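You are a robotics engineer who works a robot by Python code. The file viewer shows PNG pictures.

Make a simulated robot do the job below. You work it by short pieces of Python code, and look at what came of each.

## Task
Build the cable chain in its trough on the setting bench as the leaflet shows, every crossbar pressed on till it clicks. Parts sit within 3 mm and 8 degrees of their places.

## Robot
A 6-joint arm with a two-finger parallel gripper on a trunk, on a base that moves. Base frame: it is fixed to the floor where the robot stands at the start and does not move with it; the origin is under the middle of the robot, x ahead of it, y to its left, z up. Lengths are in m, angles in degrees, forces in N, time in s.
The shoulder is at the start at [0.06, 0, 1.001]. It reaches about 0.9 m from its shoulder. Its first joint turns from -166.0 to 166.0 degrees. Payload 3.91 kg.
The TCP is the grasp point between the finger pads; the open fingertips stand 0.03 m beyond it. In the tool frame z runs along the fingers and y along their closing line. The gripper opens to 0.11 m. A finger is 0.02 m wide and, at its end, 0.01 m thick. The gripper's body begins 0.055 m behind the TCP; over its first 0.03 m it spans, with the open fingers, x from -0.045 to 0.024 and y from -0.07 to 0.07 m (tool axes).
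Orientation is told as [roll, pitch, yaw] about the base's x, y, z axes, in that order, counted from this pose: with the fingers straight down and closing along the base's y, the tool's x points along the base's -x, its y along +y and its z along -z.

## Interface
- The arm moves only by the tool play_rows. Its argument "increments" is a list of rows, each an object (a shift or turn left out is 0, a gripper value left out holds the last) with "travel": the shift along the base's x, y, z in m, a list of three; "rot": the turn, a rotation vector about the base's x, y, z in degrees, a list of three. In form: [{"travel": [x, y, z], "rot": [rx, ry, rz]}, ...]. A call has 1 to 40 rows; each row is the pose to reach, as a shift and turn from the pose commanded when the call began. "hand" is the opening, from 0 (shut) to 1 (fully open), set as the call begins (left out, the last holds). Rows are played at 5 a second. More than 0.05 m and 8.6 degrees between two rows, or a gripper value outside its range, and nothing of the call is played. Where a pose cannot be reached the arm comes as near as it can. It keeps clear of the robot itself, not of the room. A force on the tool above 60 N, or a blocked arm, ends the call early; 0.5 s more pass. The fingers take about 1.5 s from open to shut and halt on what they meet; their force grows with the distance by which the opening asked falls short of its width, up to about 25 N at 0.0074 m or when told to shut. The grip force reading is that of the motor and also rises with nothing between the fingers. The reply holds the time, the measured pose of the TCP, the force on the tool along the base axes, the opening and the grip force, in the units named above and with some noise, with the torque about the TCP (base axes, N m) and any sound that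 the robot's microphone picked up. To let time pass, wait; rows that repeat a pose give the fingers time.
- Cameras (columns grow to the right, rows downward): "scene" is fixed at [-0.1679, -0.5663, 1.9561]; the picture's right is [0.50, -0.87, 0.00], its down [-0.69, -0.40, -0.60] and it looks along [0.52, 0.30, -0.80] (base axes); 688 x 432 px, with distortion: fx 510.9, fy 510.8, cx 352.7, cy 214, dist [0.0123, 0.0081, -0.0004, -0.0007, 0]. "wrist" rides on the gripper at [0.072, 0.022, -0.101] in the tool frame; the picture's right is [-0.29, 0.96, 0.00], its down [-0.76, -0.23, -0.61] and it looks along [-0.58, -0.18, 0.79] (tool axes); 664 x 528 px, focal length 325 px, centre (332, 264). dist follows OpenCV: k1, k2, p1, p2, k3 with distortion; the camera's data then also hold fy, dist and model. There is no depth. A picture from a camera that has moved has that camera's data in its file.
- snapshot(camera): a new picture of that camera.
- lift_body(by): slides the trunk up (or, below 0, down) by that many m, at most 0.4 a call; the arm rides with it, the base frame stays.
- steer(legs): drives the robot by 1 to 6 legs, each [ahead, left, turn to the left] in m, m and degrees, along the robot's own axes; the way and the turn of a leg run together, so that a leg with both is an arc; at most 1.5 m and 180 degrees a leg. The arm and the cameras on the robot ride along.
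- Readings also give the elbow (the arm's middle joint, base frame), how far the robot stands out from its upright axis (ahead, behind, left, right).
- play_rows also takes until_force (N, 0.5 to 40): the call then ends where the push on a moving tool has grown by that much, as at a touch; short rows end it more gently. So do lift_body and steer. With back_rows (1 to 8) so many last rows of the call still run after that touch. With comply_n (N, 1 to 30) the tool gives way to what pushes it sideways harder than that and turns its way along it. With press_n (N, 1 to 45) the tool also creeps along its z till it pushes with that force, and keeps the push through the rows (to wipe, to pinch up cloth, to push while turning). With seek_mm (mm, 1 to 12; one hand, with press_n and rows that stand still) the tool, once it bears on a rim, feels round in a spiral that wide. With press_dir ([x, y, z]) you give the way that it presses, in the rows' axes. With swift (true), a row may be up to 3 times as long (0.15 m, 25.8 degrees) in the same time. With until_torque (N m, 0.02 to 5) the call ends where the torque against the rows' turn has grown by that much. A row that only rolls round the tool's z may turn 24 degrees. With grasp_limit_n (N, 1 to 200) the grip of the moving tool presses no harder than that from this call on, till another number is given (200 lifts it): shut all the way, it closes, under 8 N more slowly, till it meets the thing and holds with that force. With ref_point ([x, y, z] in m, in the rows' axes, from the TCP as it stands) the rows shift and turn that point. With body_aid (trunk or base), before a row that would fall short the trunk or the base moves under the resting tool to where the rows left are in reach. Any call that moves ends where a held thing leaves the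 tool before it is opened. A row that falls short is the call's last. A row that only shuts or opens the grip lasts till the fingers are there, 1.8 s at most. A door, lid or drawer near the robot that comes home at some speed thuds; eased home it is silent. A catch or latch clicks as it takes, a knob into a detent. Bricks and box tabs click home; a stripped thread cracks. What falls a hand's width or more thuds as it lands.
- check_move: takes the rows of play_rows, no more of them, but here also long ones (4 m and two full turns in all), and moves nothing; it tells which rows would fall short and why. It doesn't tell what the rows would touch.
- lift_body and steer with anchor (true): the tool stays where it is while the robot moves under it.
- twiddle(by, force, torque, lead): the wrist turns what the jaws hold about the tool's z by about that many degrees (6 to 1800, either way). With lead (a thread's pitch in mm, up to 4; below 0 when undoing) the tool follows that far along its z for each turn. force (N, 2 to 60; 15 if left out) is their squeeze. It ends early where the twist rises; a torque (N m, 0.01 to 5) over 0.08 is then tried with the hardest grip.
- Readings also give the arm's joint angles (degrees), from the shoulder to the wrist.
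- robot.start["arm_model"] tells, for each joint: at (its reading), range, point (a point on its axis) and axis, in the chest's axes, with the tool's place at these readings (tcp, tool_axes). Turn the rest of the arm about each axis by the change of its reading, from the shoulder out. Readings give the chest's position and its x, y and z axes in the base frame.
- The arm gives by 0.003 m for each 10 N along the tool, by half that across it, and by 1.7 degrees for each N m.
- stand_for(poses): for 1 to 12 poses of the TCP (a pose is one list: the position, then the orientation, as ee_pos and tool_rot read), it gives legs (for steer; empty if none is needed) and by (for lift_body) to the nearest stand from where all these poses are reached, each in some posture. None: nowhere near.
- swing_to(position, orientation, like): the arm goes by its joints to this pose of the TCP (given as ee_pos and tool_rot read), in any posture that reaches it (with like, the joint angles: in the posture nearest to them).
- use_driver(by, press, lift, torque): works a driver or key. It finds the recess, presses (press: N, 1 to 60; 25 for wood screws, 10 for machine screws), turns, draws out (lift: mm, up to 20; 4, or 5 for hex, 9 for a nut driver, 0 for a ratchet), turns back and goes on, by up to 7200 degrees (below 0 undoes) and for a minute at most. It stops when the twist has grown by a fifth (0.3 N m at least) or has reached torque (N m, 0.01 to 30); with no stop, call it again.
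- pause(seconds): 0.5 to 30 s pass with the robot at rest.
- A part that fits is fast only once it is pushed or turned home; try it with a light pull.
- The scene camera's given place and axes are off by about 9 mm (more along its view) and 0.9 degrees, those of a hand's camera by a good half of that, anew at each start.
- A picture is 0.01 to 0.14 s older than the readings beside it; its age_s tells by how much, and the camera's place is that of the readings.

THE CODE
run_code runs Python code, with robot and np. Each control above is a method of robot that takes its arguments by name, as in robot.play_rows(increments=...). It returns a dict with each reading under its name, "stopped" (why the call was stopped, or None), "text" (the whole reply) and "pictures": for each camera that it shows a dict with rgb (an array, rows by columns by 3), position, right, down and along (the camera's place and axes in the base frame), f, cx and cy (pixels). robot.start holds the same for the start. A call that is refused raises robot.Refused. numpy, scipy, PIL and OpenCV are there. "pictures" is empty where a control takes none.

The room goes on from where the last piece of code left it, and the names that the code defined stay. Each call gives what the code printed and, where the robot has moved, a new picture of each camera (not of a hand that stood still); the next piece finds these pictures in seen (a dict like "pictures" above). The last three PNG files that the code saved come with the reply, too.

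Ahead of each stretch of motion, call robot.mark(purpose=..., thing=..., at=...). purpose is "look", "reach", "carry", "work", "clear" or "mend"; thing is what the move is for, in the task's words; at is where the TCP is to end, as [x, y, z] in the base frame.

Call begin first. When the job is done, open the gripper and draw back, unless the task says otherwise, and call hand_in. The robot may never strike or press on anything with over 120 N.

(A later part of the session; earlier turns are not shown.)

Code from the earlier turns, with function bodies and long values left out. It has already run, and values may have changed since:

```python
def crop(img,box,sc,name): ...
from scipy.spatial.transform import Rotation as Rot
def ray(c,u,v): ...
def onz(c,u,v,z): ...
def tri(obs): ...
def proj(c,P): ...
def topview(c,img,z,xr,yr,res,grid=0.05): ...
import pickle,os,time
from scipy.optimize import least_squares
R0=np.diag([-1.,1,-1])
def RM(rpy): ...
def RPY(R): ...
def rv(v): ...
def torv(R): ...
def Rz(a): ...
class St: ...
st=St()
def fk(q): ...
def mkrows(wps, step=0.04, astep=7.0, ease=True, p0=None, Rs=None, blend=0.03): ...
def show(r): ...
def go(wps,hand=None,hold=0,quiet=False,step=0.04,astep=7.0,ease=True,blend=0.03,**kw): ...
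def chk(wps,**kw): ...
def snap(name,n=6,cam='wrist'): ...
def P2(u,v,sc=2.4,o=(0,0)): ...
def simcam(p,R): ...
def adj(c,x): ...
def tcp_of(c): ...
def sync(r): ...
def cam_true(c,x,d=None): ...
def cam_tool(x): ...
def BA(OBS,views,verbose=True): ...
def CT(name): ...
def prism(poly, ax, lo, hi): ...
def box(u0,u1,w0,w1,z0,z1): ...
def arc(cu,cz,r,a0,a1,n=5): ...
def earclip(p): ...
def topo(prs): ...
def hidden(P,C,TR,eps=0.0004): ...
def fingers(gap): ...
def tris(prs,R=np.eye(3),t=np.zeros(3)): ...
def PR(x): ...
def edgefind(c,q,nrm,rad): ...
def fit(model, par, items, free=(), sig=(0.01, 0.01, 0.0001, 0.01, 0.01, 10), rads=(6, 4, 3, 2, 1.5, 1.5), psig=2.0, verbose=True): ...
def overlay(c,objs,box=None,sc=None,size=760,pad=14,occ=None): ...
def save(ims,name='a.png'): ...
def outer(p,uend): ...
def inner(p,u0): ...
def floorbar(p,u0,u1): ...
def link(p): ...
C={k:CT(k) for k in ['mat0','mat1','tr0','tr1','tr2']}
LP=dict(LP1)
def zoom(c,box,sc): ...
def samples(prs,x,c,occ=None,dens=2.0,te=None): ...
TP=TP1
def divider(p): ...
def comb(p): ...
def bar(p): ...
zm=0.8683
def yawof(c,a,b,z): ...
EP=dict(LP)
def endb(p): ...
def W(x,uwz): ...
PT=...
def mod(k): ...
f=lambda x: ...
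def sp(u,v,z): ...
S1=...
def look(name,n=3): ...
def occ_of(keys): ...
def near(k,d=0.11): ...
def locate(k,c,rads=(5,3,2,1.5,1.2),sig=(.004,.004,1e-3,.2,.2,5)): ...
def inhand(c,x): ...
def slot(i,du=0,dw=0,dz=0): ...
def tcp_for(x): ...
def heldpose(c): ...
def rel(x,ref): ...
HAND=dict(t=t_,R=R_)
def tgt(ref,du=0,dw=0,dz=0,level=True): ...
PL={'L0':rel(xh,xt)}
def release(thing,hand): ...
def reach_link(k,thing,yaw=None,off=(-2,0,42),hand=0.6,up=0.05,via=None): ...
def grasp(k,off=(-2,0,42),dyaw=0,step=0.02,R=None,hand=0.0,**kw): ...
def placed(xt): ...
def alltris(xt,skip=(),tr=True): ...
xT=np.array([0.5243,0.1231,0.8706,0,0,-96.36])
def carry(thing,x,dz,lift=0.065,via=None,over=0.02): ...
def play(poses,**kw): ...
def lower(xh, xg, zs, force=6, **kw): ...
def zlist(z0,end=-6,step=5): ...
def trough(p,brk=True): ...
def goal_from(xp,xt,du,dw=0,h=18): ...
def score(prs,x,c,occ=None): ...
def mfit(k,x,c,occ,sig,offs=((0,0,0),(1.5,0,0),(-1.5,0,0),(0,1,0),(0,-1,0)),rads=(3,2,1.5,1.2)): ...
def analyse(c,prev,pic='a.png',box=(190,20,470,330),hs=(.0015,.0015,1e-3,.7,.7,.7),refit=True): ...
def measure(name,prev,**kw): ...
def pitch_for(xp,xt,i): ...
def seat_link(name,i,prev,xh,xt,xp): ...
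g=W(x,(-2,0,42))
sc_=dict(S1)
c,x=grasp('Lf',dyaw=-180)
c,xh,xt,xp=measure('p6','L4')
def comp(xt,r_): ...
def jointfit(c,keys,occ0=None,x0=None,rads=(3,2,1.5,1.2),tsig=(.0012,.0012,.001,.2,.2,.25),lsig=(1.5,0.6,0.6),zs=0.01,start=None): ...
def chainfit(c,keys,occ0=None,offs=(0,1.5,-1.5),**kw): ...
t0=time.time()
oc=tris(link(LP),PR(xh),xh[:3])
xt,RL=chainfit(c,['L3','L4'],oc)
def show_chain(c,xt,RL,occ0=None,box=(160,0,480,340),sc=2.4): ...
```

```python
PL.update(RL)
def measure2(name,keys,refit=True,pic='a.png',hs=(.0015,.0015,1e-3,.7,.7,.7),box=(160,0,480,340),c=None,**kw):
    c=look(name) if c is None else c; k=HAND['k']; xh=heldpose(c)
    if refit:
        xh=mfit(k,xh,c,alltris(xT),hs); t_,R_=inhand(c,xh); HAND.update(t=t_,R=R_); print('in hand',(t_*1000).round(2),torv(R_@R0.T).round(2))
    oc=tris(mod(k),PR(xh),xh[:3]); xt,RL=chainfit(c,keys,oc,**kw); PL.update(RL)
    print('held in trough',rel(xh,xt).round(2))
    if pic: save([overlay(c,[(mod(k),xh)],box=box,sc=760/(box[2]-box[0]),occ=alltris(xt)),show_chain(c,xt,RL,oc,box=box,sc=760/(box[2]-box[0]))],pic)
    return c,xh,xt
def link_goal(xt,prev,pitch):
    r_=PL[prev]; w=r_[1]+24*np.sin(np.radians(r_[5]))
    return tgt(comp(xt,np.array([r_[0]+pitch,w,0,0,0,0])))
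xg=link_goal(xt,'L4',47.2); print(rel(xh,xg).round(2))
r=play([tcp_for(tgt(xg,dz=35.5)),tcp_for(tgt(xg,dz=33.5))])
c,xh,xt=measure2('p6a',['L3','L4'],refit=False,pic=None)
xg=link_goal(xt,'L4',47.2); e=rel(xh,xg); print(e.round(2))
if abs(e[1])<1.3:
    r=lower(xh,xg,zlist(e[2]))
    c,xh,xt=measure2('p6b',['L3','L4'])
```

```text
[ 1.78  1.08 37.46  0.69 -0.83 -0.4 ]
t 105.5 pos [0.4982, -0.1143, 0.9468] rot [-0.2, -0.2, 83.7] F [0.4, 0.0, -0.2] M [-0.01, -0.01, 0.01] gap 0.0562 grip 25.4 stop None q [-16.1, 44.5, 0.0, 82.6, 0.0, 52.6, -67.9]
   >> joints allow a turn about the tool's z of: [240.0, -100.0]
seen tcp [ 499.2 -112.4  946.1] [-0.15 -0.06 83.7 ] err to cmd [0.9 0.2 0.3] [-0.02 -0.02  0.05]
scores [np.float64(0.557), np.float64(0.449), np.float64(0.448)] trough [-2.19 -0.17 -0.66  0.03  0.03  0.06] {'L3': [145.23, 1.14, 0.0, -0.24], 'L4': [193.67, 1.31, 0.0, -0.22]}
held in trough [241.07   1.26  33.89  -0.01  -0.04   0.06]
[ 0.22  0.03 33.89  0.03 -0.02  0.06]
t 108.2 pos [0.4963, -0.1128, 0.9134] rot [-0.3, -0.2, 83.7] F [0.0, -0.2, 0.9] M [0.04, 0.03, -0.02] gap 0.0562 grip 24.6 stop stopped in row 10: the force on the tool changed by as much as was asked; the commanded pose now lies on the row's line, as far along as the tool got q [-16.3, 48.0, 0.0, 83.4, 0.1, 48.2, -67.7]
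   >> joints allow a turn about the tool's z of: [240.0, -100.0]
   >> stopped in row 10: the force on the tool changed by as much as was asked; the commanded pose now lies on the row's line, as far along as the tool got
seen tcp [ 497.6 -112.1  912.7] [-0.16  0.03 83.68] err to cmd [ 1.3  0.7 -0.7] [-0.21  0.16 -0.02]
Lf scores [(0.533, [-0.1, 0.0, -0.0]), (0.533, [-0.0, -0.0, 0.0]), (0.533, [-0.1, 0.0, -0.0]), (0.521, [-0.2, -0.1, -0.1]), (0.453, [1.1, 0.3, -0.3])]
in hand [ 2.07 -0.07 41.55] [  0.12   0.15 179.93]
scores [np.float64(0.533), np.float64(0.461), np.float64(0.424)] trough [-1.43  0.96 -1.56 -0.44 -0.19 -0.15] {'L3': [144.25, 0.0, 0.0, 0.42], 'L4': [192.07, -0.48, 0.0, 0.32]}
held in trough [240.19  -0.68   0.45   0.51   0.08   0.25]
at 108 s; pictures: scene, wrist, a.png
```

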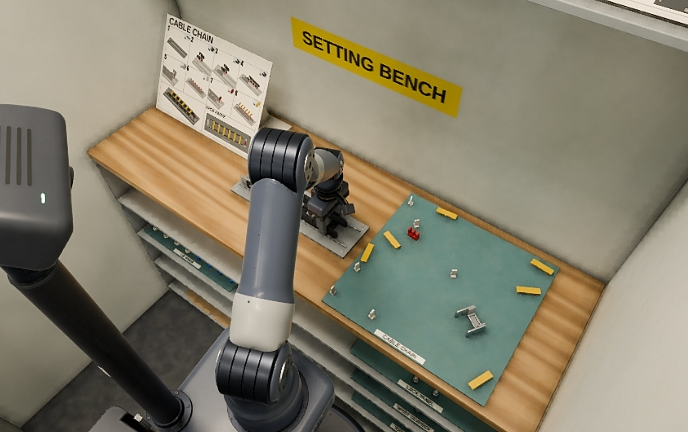

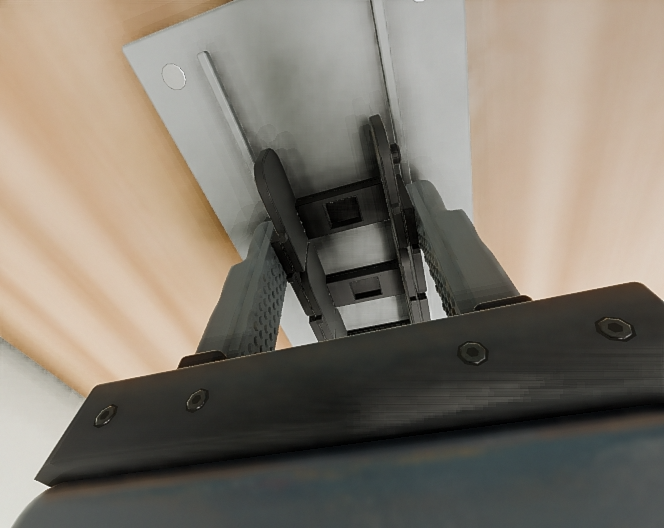

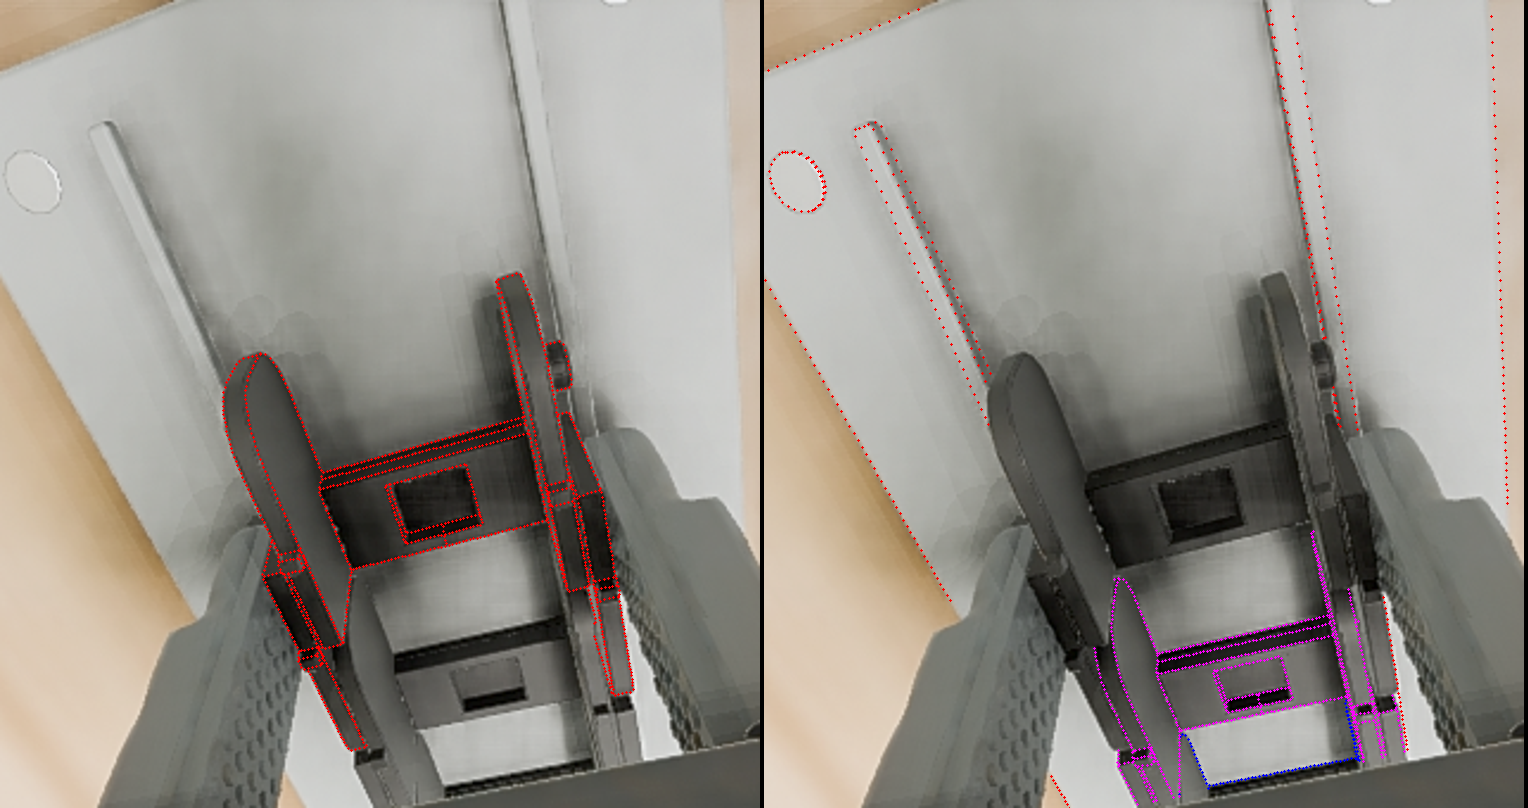

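```python
PL['L5']=rel(xh,xt)*[1,1,0,0,0,1]
r=release('sixth link',0.6)
c=reach_link('E','end bracket',off=(-3,0,42))
```

```text
t 114.1 pos [0.4216, -0.5451, 0.9455] rot [0.1, -0.1, -39.8] F [-0.2, -0.7, 0.2] M [0.0, -0.02, -0.01] gap 0.0661 grip 0.1 stop None q [37.3, 45.5, 0.0, 81.2, 0.1, 53.2, 2.2]
   >> joints allow a turn about the tool's z of: [170.0, -170.0]
seen tcp [ 422.  -546.2  943. ] [  0.19   0.   -39.83] err to cmd [-1.7 -1.5 -3.2] [ 0.15 -0.12  0.06]
E was [ 426.  -546.7  868.2] -39.9
pose [ 425.9 -549.4  866.7] [ -0.1   0.  -39.9] n 760 cost 0.57
at 114 s; pictures: scene, wrist, a.png
```

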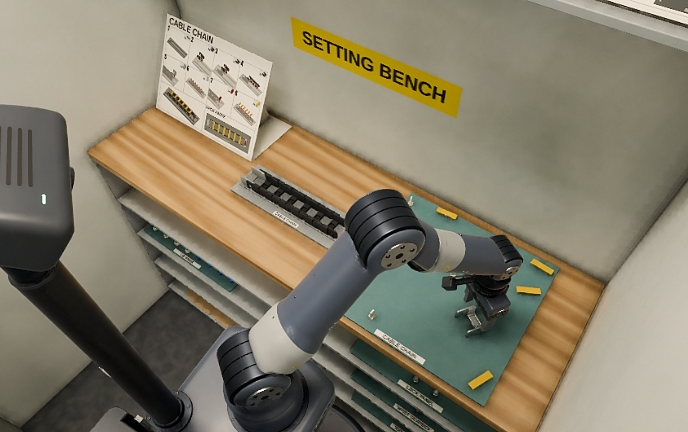

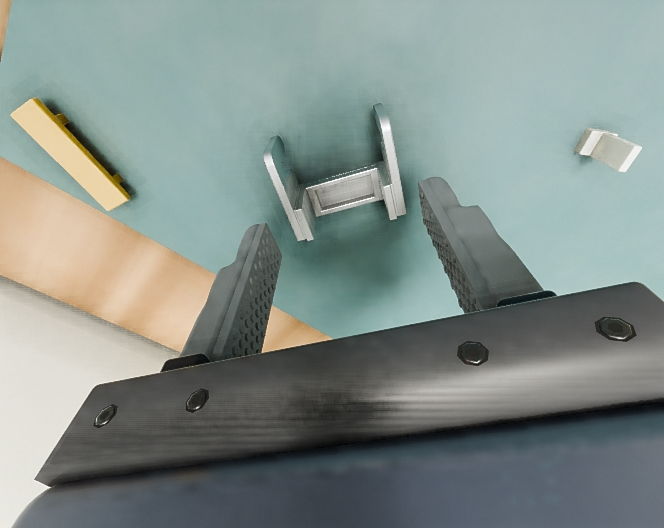

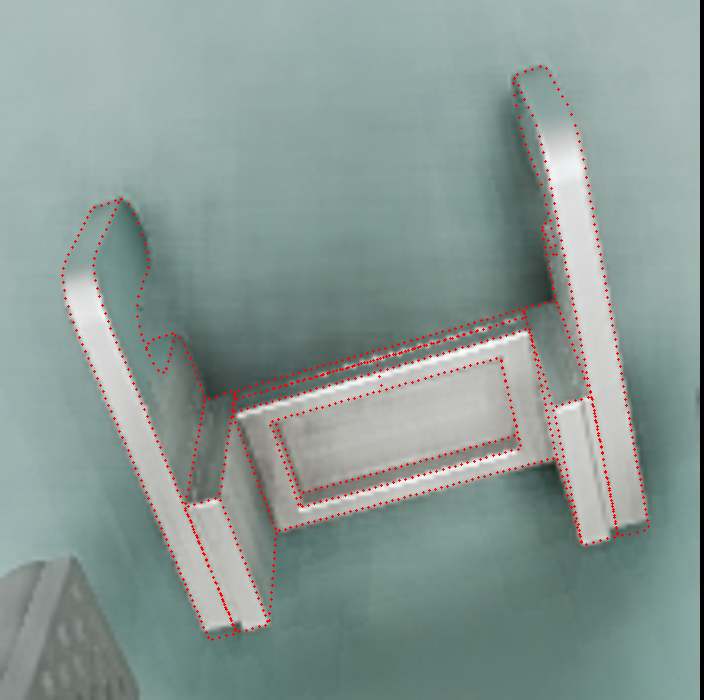

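```python
EP['uo']=8.0
EP1,X=fit(endb,EP,[dict(x=PT['E'],cams=[c])],free=['pu','pw','pz','uf','uo'],sig=(.002,.002,7e-4,.1,.1,1),rads=(2,1.5,1.2),psig=0.5); EP.update(EP1); PT['E']=X[0]
locate('B6',c); PT['B6'][2:5]=[zm,0,0]
_g=grasp
def grasp(k,off=(-2,0,42),dyaw=0,step=0.02,R=None,hand=0.0,hs=(.002,.001,1.5e-3,.3,.3,.5),**kw):
    x=np.array(PT[k],float); x[3:5]=0; g=W(x,off)
    if R is None: R=RM((0,0,x[5]+dyaw))
    t0_,R0_=R.T@(x[:3]-g),R.T@PR(x)
    r=go([(g,R)],step=step,quiet=True)
    r=go([(st.p,st.R)],hand=hand,**kw)
    c=look('g'+k); HAND.update(t=t0_,R=R0_,k=k); oc=occ_of(near(k)); del PT[k]
    xh=mfit(k,heldpose(c),c,oc,hs,offs=((0,0,0),(1.5,0,0),(-1.5,0,0),(0,0,1.5),(0,0,-1.5),(0,1.5,0),(0,-1.5,0)))
    t_,R_=inhand(c,xh); HAND.update(t=t_,R=R_); print('in hand',(t_*1000).round(2),torv(R_@R0_.T).round(2))
    return c,xh
c,x=grasp('E',off=(-3,0,42))
r=carry('end bracket',slot(6),37)
c,xh,xt=measure2('p7',['L4','L5'])
```

```text
{'pu': 6.69, 'pw': 15.37, 'pz': 2.16, 'uf': 9.4, 'uo': 8.02}
pose [ 426.  -549.4  866.8] [ -0.1  -0.  -39.9] n 752 cost 0.43
B6 was [ 301.1 -608.   868.4] 59.7
pose [ 300.3 -610.3  866.5] [-0.   0.3 59.7] n 162 cost 0.3
t 116.4 pos [0.424, -0.5469, 0.9127] rot [-0.1, -0.3, -39.8] F [-0.4, 0.1, 0.0] M [0.05, 0.02, -0.05] gap 0.0567 grip 25.1 stop None q [37.1, 49.3, 0.0, 81.2, -0.1, 49.1, 2.6]
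   >> mean force: [0.11, -0.03, -0.25]
   >> joints allow a turn about the tool's z of: [170.0, -170.0]
seen tcp [ 425.3 -547.6  911.3] [  0.04  -0.36 -39.87] err to cmd [ 1.6 -0.1  2.6] [-0.2  -0.3   0.05]
E scores [(0.586, [-1.1, -0.1, -1.3]), (0.586, [-1.1, -0.1, -1.3]), (0.43, [1.3, 0.1, -0.8]), (0.43, [1.3, 0.1, -0.8]), (0.43, [1.3, 0.1, -0.8]), (0.325, [0.4, 0.6, 0.7]), (0.312, [0.1, -0.6, 1.3])]
in hand [-1.92 -0.12 43.32] [ 0.24 -0.37 -0.1 ]
t 120.2 pos [0.493, -0.1597, 0.9529] rot [0.2, 0.5, -96.3] F [-0.9, 0.7, -1.6] M [-0.03, -0.03, 0.02] gap 0.0567 grip 25.2 stop None q [-10.7, 42.0, 0.0, 86.1, 0.6, 51.6, 106.5]
   >> joints allow a turn about the tool's z of: [60.0, -280.0]
seen tcp [ 491.7 -159.8  952.5] [  0.26   0.56 -96.45] err to cmd [-0.8  1.7  0.7] [ 0.18 -0.04  0.01]
E scores [(0.489, [0.1, -0.0, -0.1]), (0.489, [0.1, -0.0, -0.0]), (0.489, [0.1, 0.0, -0.0]), (0.386, [2.5, 0.1, 0.3]), (0.342, [-0.8, 0.0, -0.4])]
in hand [-2.02 -0.13 43.35] [ 0.18 -0.27 -0.07]
scores [np.float64(0.606), np.float64(0.565), np.float64(0.417)] trough [ 0.16  0.07  1.5   0.13  0.18 -0.12] {'L4': [192.25, -1.03, 0.0, 0.35], 'L5': [240.26, -1.0, 0.0, 0.22]}
held in trough [286.13  -0.37  37.06  -0.05   0.11   0.1 ]
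at 120 s; pictures: scene, wrist, a.png
```

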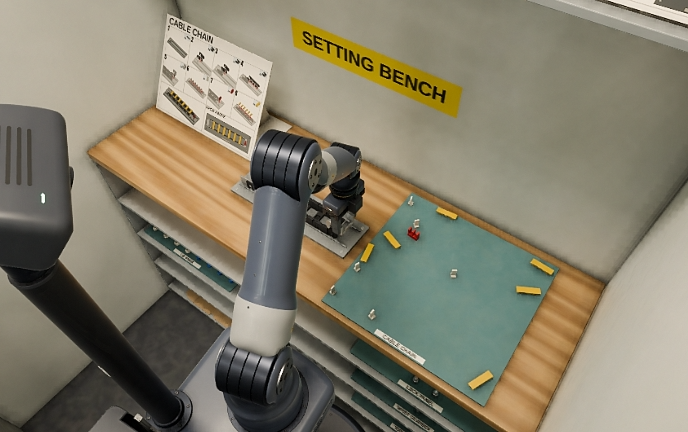

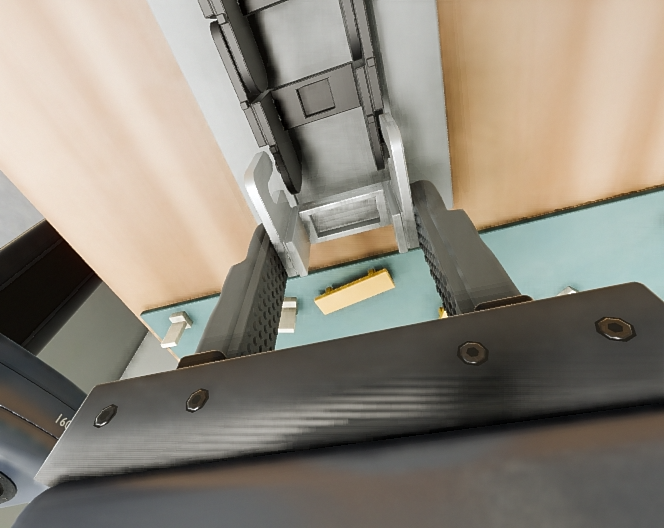

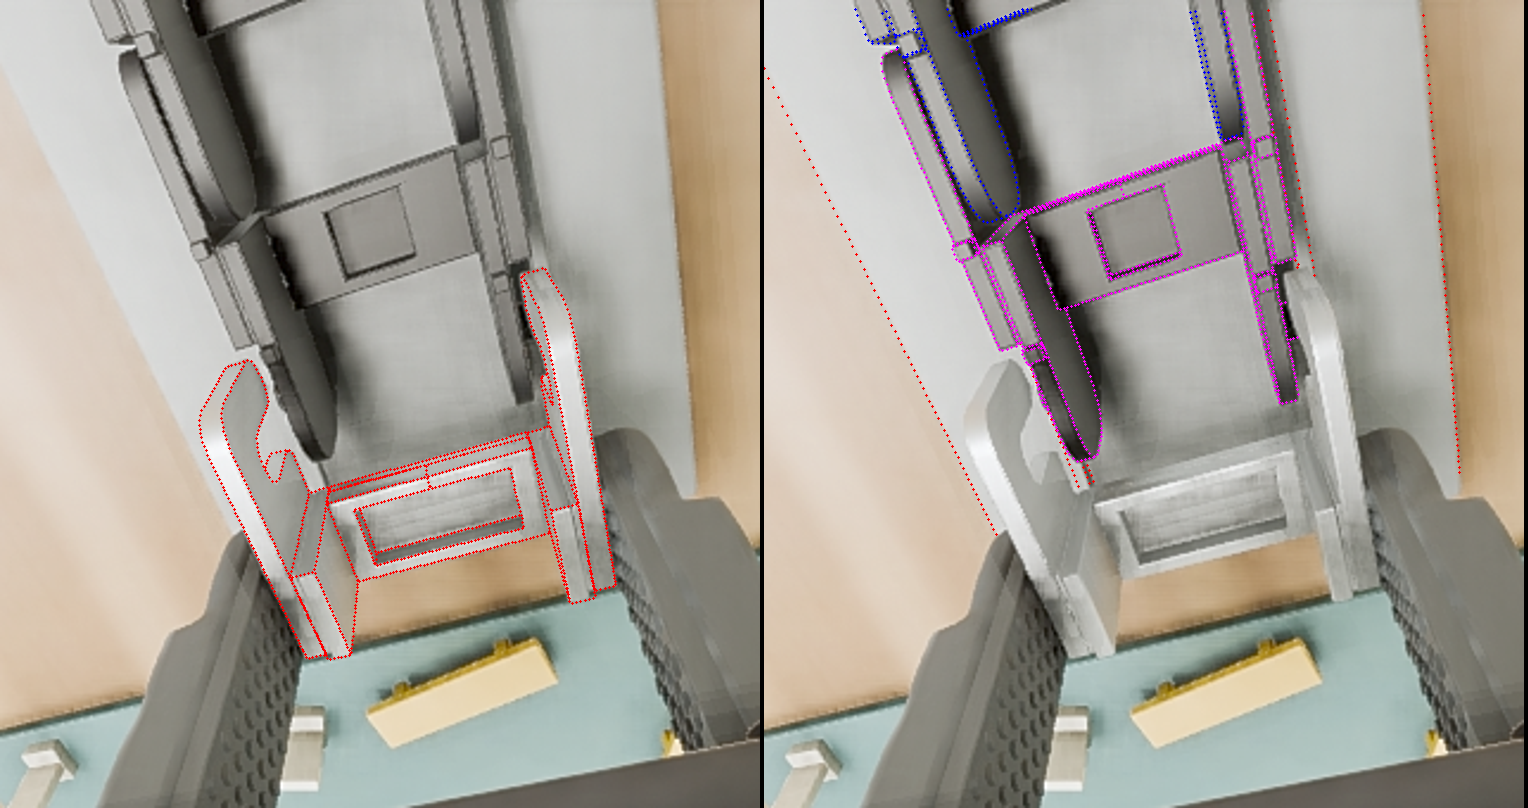

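```python
xg=link_goal(xt,'L5',48.0); e=rel(xh,xg); print(e.round(2))
r=lower(xh,xg,zlist(e[2]))
c,xh,xt=measure2('p7b',['L4','L5'])
```

```text
[-2.01  0.46 37.07  0.08  0.29  0.1 ]
t 123.0 pos [0.4929, -0.1618, 0.9155] rot [0.2, 0.5, -96.3] F [-0.4, 0.8, -0.8] M [-0.01, 0.01, 0.0] gap 0.0567 grip 24.8 stop stopped in row 11: the force on the tool changed by as much as was asked; the commanded pose now lies on the row's line, as far along as the tool got q [-10.4, 46.1, 0.0, 86.8, 0.7, 46.7, 106.2]
   >> joints allow a turn about the tool's z of: [60.0, -280.0]
   >> stopped in row 11: the force on the tool changed by as much as was asked; the commanded pose now lies on the row's line, as far along as the tool got
seen tcp [ 493.1 -161.3  914.3] [  0.22   0.53 -96.46] err to cmd [ 0.2  0.5 -1.2] [ 0.03 -0.02 -0.16]
E scores [(0.573, [-0.0, 0.1, 0.3]), (0.573, [-0.0, 0.1, 0.3]), (0.493, [0.3, 0.0, -0.3]), (0.452, [2.4, 0.3, 0.8]), (0.442, [-2.6, 0.0, -0.2])]
in hand [-1.98 -0.06 43.1 ] [ 0.16 -0.27 -0.06]
scores [np.float64(0.516), np.float64(0.441), np.float64(0.418)] trough [-1.02 -0.24 -0.05  1.02  0.24  0.04] {'L4': [193.26, -0.18, 0.0, 0.13], 'L5': [241.05, 0.26, -0.0, 0.22]}
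held in trough [288.67   0.65   0.87  -0.97   0.03  -0.08]
at 123 s; pictures: scene, wrist, a.png
```

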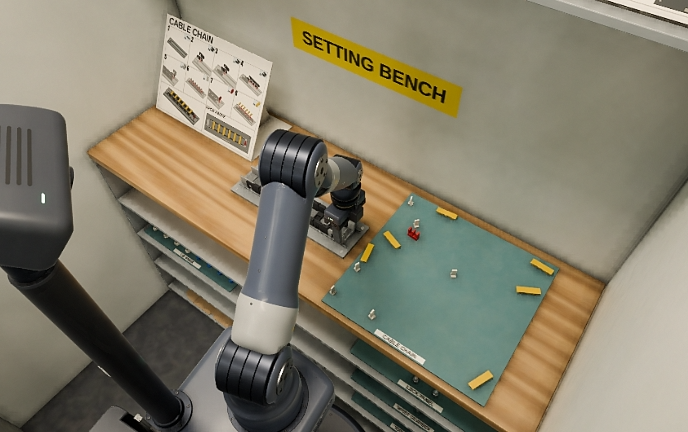

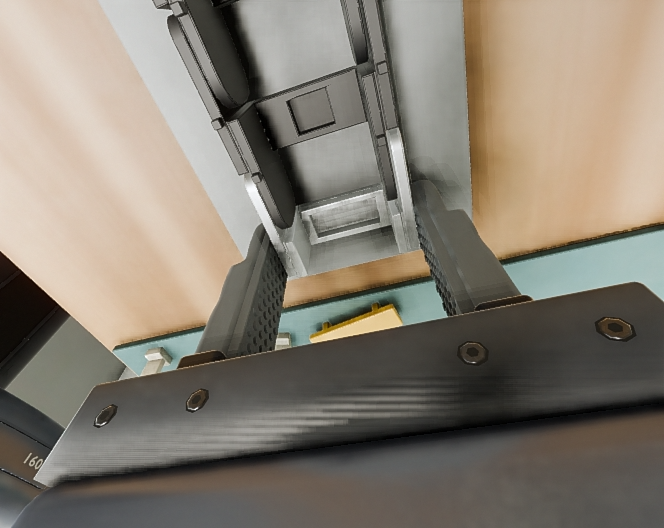

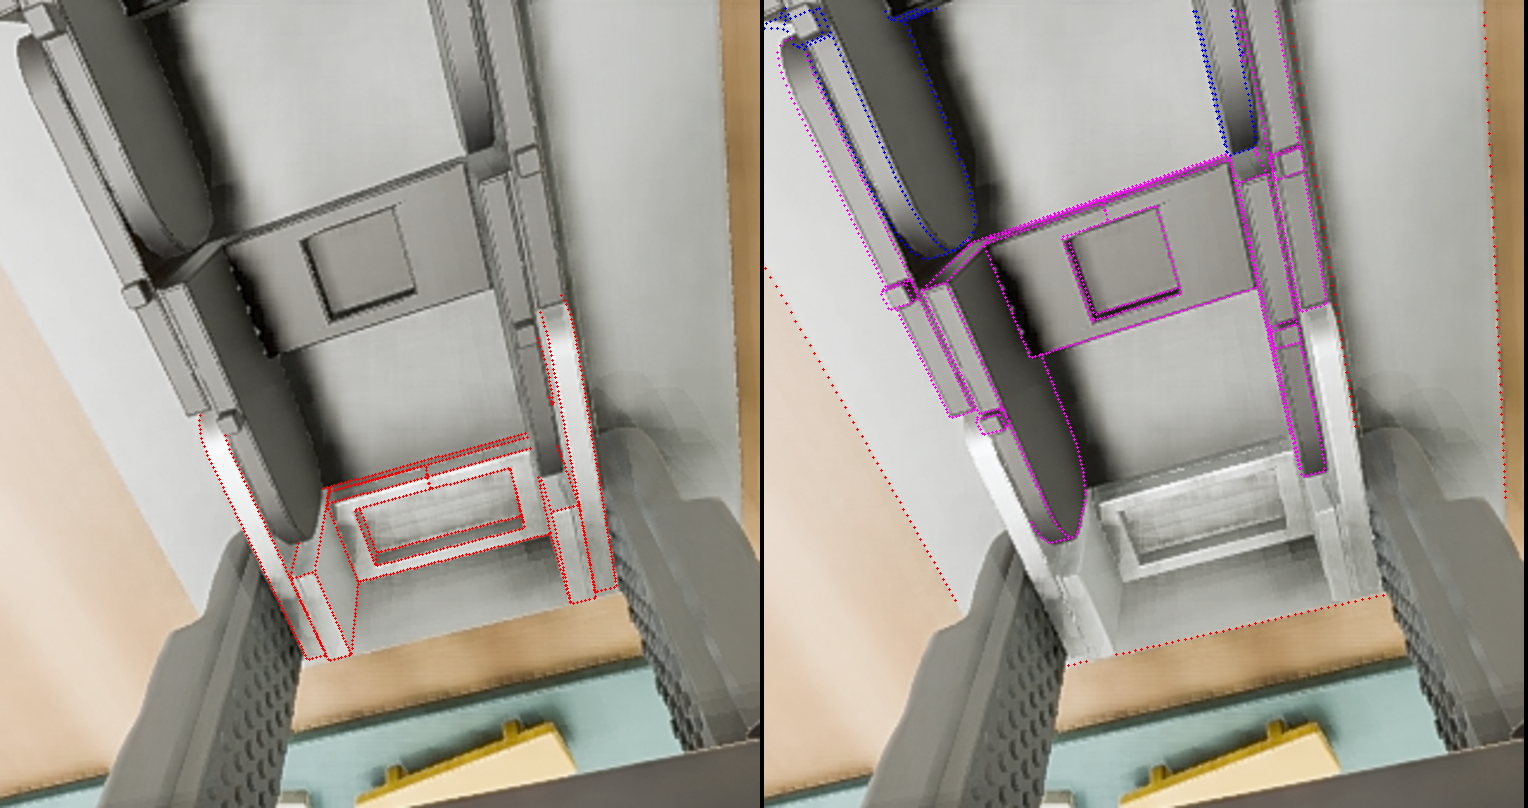

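```python
PL['L4']=np.array([192.6,-0.7,0,0,0,0.2]); PL['L5']=np.array([240.6,-0.4,0,0,0,0.2]); PL['E']=np.array([288.3,0,0,0,0,0])
r=release('end bracket',0.6)
def wrap(a): return (a+180)%360-180
def reach_small(k,thing,R,g,hand,up=0.05,hov=0.03,via=None,lead=0.02):
    robot.mark(purpose='reach',thing=thing,at=g.round(3).tolist())
    h=g+[0,0,hov]; a=st.p+[0,0,up]; d=a-h; d[2]=0; d/=np.linalg.norm(d)
    b=h+d*lead+[0,0,0.018]; b[2]=max(b[2],0.955)
    return [(a,st.R)]+(via or [])+[(b,R),(h,R)]
def loc_small(k,c,lift=True):
    x=np.array(PT[k],float); x[2]=zm-0.0007
    x=mfit(k,x,c,occ_of(near(k)),(.003,.003,1e-3,.15,.15,3),offs=((0,0,0),(2,0,0),(-2,0,0),(0,2,0),(0,-2,0)),rads=(5,3,2,1.5,1.2))
    print(k,(x[:3]*1000).round(1),x[3:].round(1)); PT[k]=x; return x
k='D3'; x=PT[k]; g=W(x,(0,0,43))
wp=reach_small(k,'first divider',RM((0,0,x[5])),g,0.145)
# the fingers may only close once they are above the bracket
r=go([(st.p+[0,0,0.04],st.R)],ease=False,quiet=True)
r=go([(st.p+[0,-0.01,0.01],st.R)]+wp[1:],hand=0.145,blend=0.02)
c=look('h'+k); x=loc_small(k,c); save([overlay(c,[(mod(k),x)],size=500)])
```

```text
t 127.7 pos [0.4164, -0.2397, 0.9419] rot [-0.2, -0.3, -22.8] F [0.4, -0.4, 0.3] M [0.0, 0.05, 0.02] gap 0.0158 grip 0.1 stop None q [-1.4, 34.1, 0.0, 103.5, -0.4, 42.2, 24.3]
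   >> joints allow a turn about the tool's z of: [140.0, -190.0]
seen tcp [ 417.5 -239.1  941.2] [ -0.15  -0.22 -22.95] err to cmd [-0.8 -0.7 -0.1] [-0.22 -0.14 -0.45]
D3 scores [(0.624, [-0.3, 1.2, -0.0]), (0.624, [-0.3, 1.2, -0.0]), (0.624, [-0.3, 1.2, -0.0]), (0.624, [-0.3, 1.2, 0.0]), (0.262, [-0.3, -2.8, -0.2])]
D3 [ 418.5 -237.2  867.6] [  0.1   0.  -21.5]
at 128 s; pictures: scene, wrist, a.png
```

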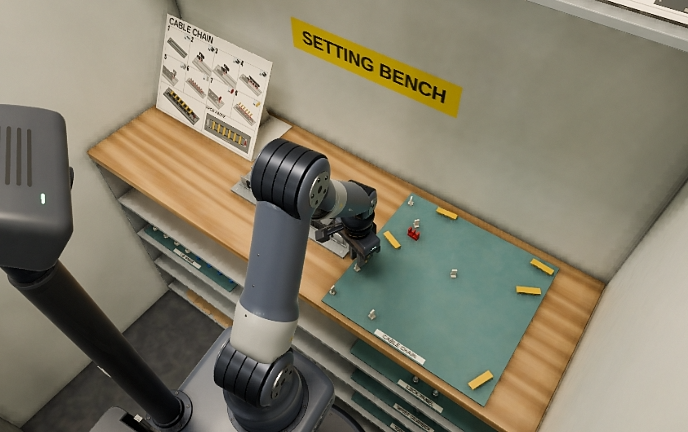

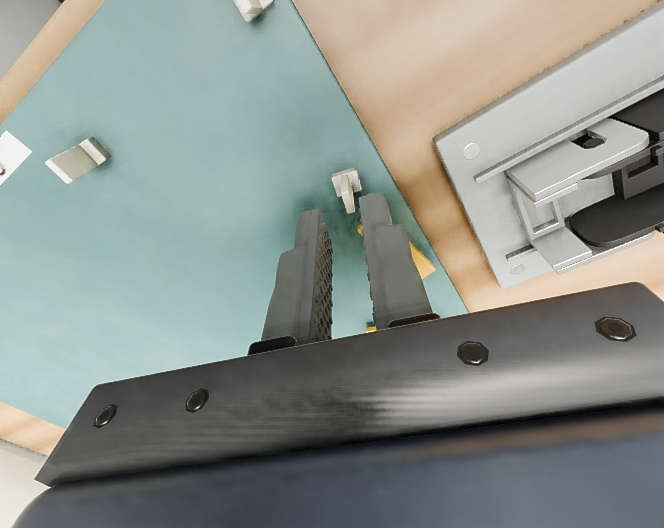

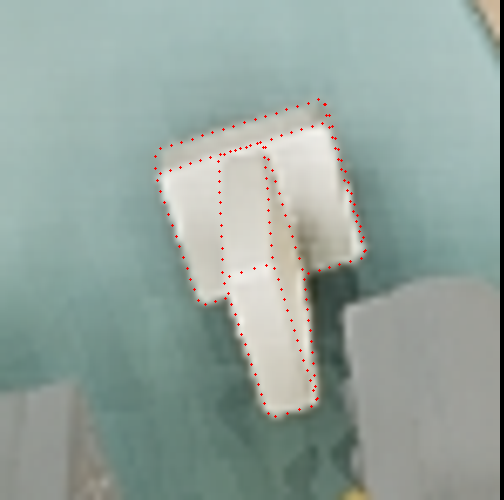

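```python
def grasp_small(k,R,off,hs=(.0015,.0015,7e-4,.3,.3,1.0),close_axis=1,step=0.02,**kw):
    x=np.array(PT[k],float); x[3:5]=0; g=W(x,off)
    r=go([(g,R)],step=step,quiet=True)
    c=look('o'+k); oc=occ_of(near(k))
    x=mfit(k,x,c,oc,(.002,.002,7e-4,.15,.15,1.5),offs=((0,0,0),(1.5,0,0),(-1.5,0,0),(0,1.5,0),(0,-1.5,0)))
    t_,R_=inhand(c,x); print('before',(t_*1000).round(2),'force',r['force']); im0=overlay(c,[(mod(k),x)],size=520,pad=22)
    r=go([(st.p,st.R)],hand=0.0,**kw)
    c=look('g'+k); Rn=R.T@PR(np.r_[0,0,0,0,0,PT[k][5]]); 
    t_=t_.copy(); t_[1]=0; HAND.update(t=t_,R=Rn,k=k); del PT[k]
    xh=mfit(k,heldpose(c),c,oc,hs,offs=((0,0,0),(0.8,0,0),(-0.8,0,0)),rads=(2,1.5,1.2))
    t1,R1=inhand(c,xh); print('in hand',(t1*1000).round(2),torv(R1@Rn.T).round(2)); HAND.update(t1=t1,R1=R1,t0=t_)
    save([im0,overlay(c,[(mod(k),xh)],size=520,pad=22)],'b.png'); return c,xh
c,xh=grasp_small(k,RM((0,0,x[5])),(0,0,43))
```

```text
seen tcp [ 417.4 -237.9  913.9] [ -0.33  -0.11 -21.56] err to cmd [-1.1 -0.7  3.3] [-0.35  0.02 -0.01]
D3 scores [(0.676, [-1.2, -1.3, 1.6]), (0.675, [-1.2, -1.3, 1.6]), (0.291, [-0.4, 2.1, -0.1]), (0.263, [-0.8, -0.2, 0.9]), (0.158, [1.8, -0.3, 0.1])]
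before [ 0.55  0.07 44.67] force [0.4, 0.6, -0.2]
t 129.6 pos [0.418, -0.2378, 0.9137] rot [-0.2, 0.1, -21.1] F [0.1, 0.4, -0.5] M [0.01, -0.05, 0.03] gap 0.0032 grip 25.2 stop None q [-1.6, 38.5, 0.0, 103.4, -0.2, 38.2, 22.7]
   >> mean force: [-0.02, 0.12, -0.42]
   >> joints allow a turn about the tool's z of: [150.0, -190.0]
seen tcp [ 418.9 -236.8  913.1] [ -0.19   0.16 -21.1 ] err to cmd [ 1.4  1.2 -0.8] [0.24 0.19 0.46]
D3 scores [(0.512, [0.8, 0.2, 0.1]), (0.512, [0.9, 0.2, 0.0]), (0.373, [-1.3, 0.4, -0.2])]
in hand [-0.26  0.17 44.56] [-0.1   0.01  0.01]
at 130 s; pictures: scene, wrist, b.png
```

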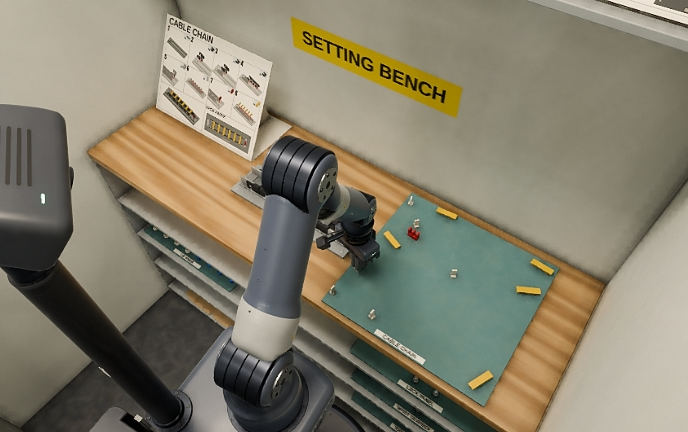

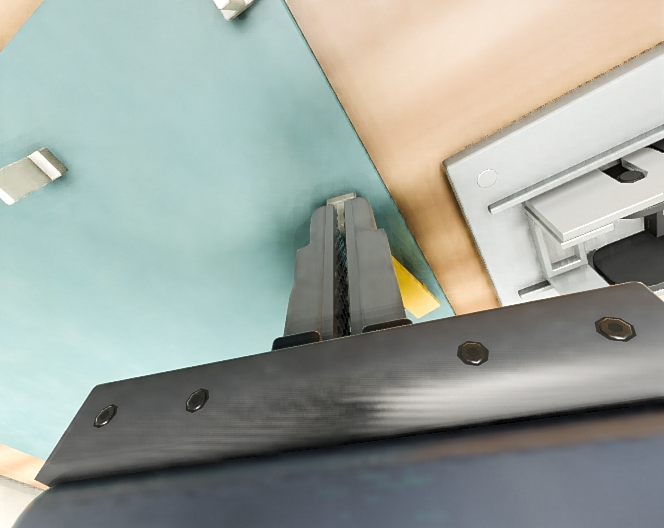

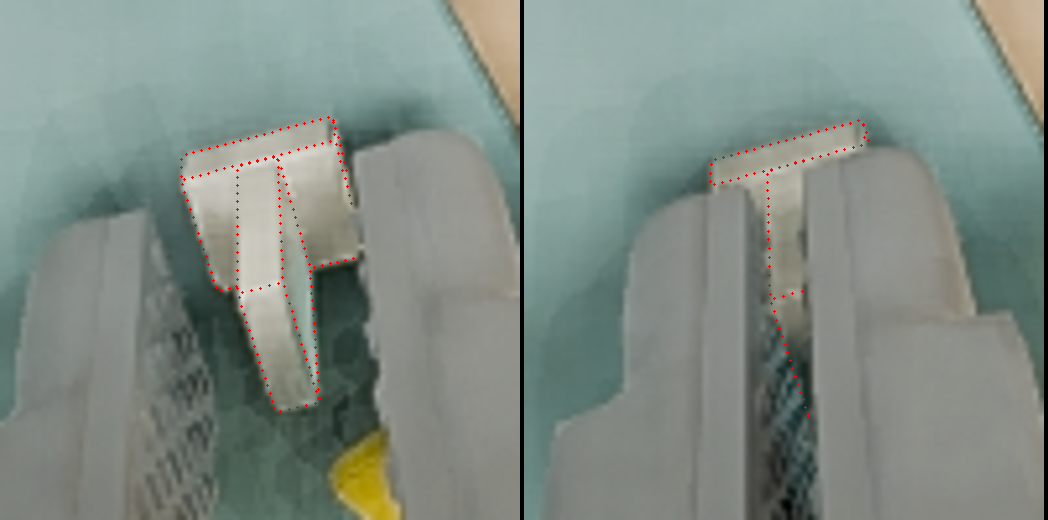

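```python
HAND['t']=HAND['t1']*[1,0,1]
def linkpose(k,xt=None,dz=0): 
    x=comp(xT if xt is None else xt,PL[k]); return tgt(x,dz=dz)
def carry_small(thing,x,dz,top,lift=0.055,via=None):
    p0,_=tcp_for(x); p,R=tcp_for(tgt(x,dz=dz)); b,_=tcp_for(tgt(x,dz=top))
    robot.mark(purpose='carry',thing=thing,at=p0.round(3).tolist())
    a=st.p+[0,0,lift]
    rows,out=mkrows([(a,st.R)]+(via or [])+[(b,R)],blend=0.018)
    n=max(2,int(np.ceil((top-dz)/16)))
    return play(out+[(b+(p-b)*(i+1)/n,R) for i in range(n)])
r=carry_small('first divider',linkpose('L0',dz=2.5),11,46)
c,xh,xt=measure2('d0',['L0','L1'],refit=False,box=(220,60,460,300))
print('held in link',rel(xh,linkpose('L0',xt)).round(2))
```

```text
t 133.4 pos [0.5231, 0.1254, 0.9286] rot [0.3, -0.2, -96.4] F [-0.5, -0.9, -0.2] M [-0.02, -0.02, -0.01] gap 0.0029 grip 24.7 stop None q [-37.3, 63.6, 0.0, 47.9, -0.3, 68.3, 133.6]
   >> joints allow a turn about the tool's z of: [30.0, -300.0]
seen tcp [523.  125.4 928.2] [  0.38  -0.13 -96.39] err to cmd [-1.6  1.2 -1.3] [-0.17 -0.36 -0.03]
scores [np.float64(0.585), np.float64(0.563), np.float64(0.45)] trough [-1.02 -0.2  -1.04  0.2   0.11 -0.  ] {'L0': [0.07, 0.2, 0.0, 0.02], 'L1': [48.61, 0.53, 0.0, -0.16]}
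held in trough [-0.78 -1.05 13.23  0.17 -0.24 -0.03]
held in link [-0.82 -1.3  13.22  0.38 -0.13 -0.05]
at 133 s; pictures: scene, wrist, a.png
```

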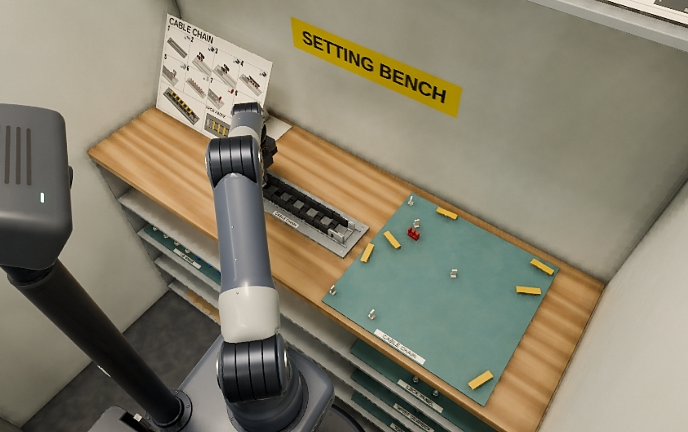

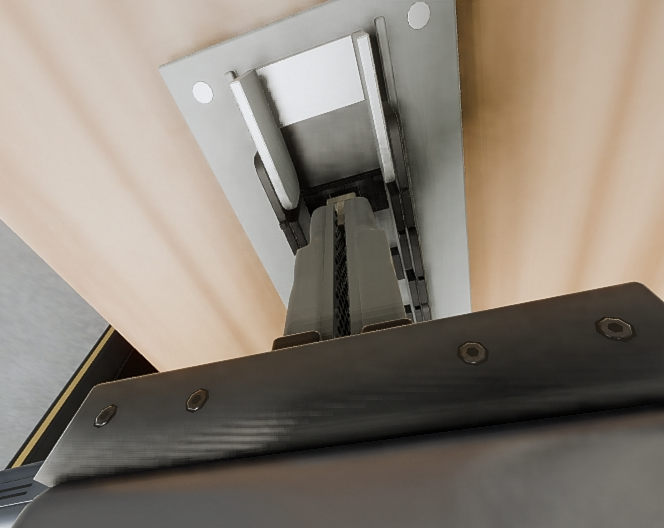

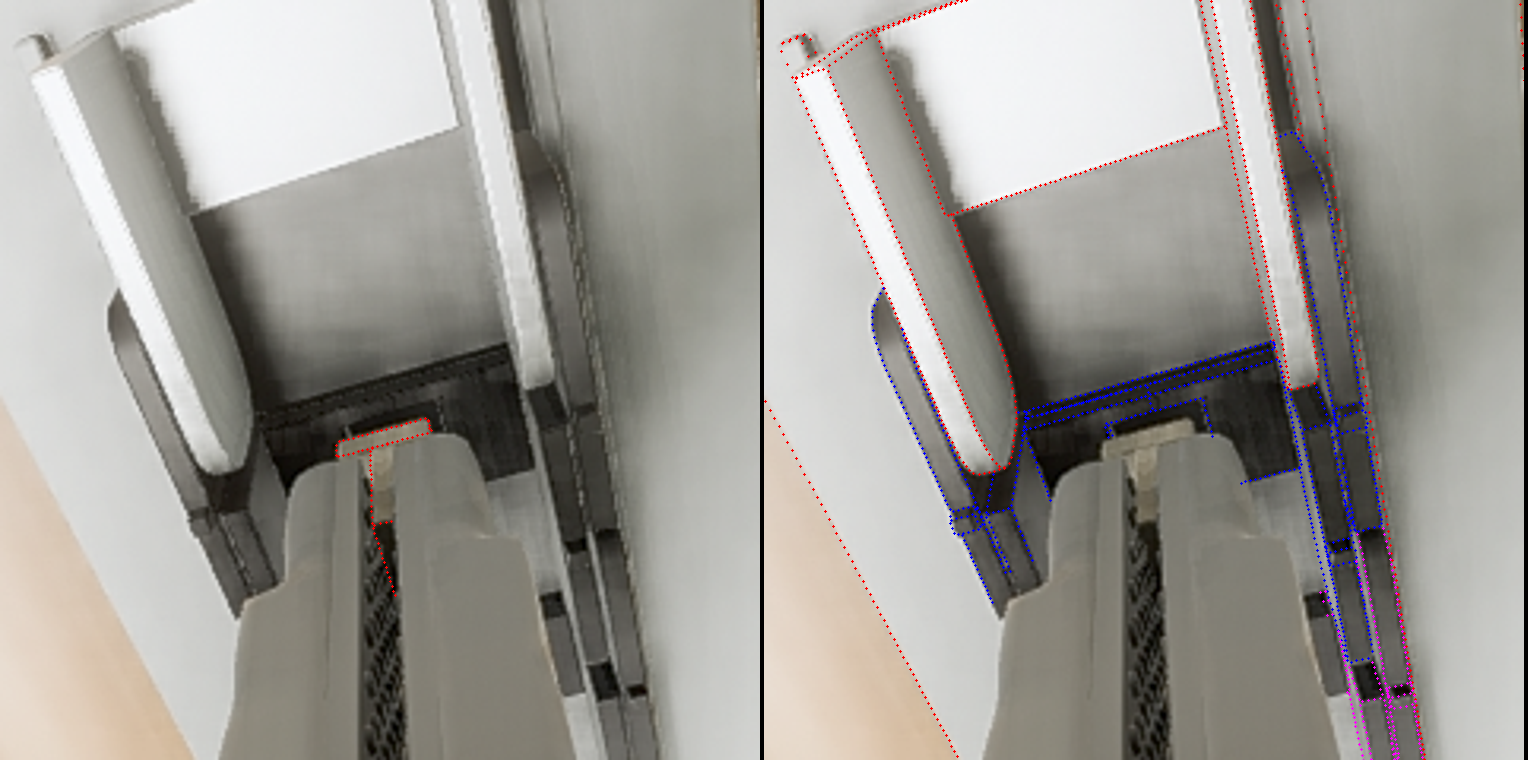

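```python
xg=linkpose('L0',xt)
r=play([tcp_for(tgt(xg,dz=11)),tcp_for(tgt(xg,dz=9.5))])
c,xh,xt=measure2('d0a',['L0','L1'],refit=False,pic=None)
xg=linkpose('L0',xt); e=rel(xh,xg); print('e',e.round(2))
if max(abs(e[:2]))<1.0:
    r=lower(xh,xg,[e[2]-0.5,e[2]-2,5,2,-1,-4],force=5)
    c,xh,xt=measure2('d0b',['L0','L1'],refit=False,box=(270,130,420,280))
    print('held in link',rel(xh,linkpose('L0',xt)).round(2))
```

```text
t 134.0 pos [0.5248, 0.1227, 0.9252] rot [-0.5, -0.2, -96.3] F [0.5, -0.2, 0.1] M [0.0, 0.0, -0.04] gap 0.0029 grip 25.1 stop None q [-36.9, 64.5, 0.0, 47.0, 0.3, 69.0, 132.9]
   >> joints allow a turn about the tool's z of: [40.0, -300.0]
seen tcp [526.8 123.3 924.7] [ -0.34  -0.09 -96.48] err to cmd [ 2.4 -1.1  0.1] [-0.05  0.35 -0.15]
scores [np.float64(0.491), np.float64(0.443), np.float64(0.389)] trough [-0.26  1.21 -0.36  1.18 -0.28  0.04] {'L0': [0.02, 0.7, 0.0, 0.5], 'L1': [47.7, 0.45, 0.0, -0.98]}
held in trough [ 0.21  1.17  8.95 -1.53  0.19 -0.16]
e [ 0.15  0.28  8.96 -0.34 -0.09 -0.66]
t 135.7 pos [0.5248, 0.124, 0.9191] rot [-0.1, 0.1, -95.8] F [0.1, 0.3, 0.5] M [-0.01, -0.01, -0.01] gap 0.0029 grip 25.3 stop stopped in row 6: the force on the tool changed by as much as was asked; the commanded pose now lies on the row's line, as far along as the tool got q [-37.0, 64.7, 0.0, 47.6, 0.2, 67.7, 132.6]
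   >> joints allow a turn about the tool's z of: [40.0, -300.0]
   >> stopped in row 6: the force on the tool changed by as much as was asked; the commanded pose now lies on the row's line, as far along as the tool got
seen tcp [525.6 123.8 917.5] [ -0.05   0.18 -95.9 ] err to cmd [ 0.8 -0.2 -1.6] [ 0.07 -0.06 -0.1 ]
scores [np.float64(0.592), np.float64(0.592), np.float64(0.453)] trough [-0.21  0.32 -1.98  0.14  0.14 -0.08] {'L0': [-0.14, 0.45, 0.0, 0.4], 'L1': [48.62, 0.79, 0.0, 0.28]}
held in trough [-0.47  0.84  3.43 -0.19  0.03  0.54]
held in link [-0.32  0.38  3.43 -0.05  0.18  0.14]
at 136 s; pictures: scene, wrist, a.png
```

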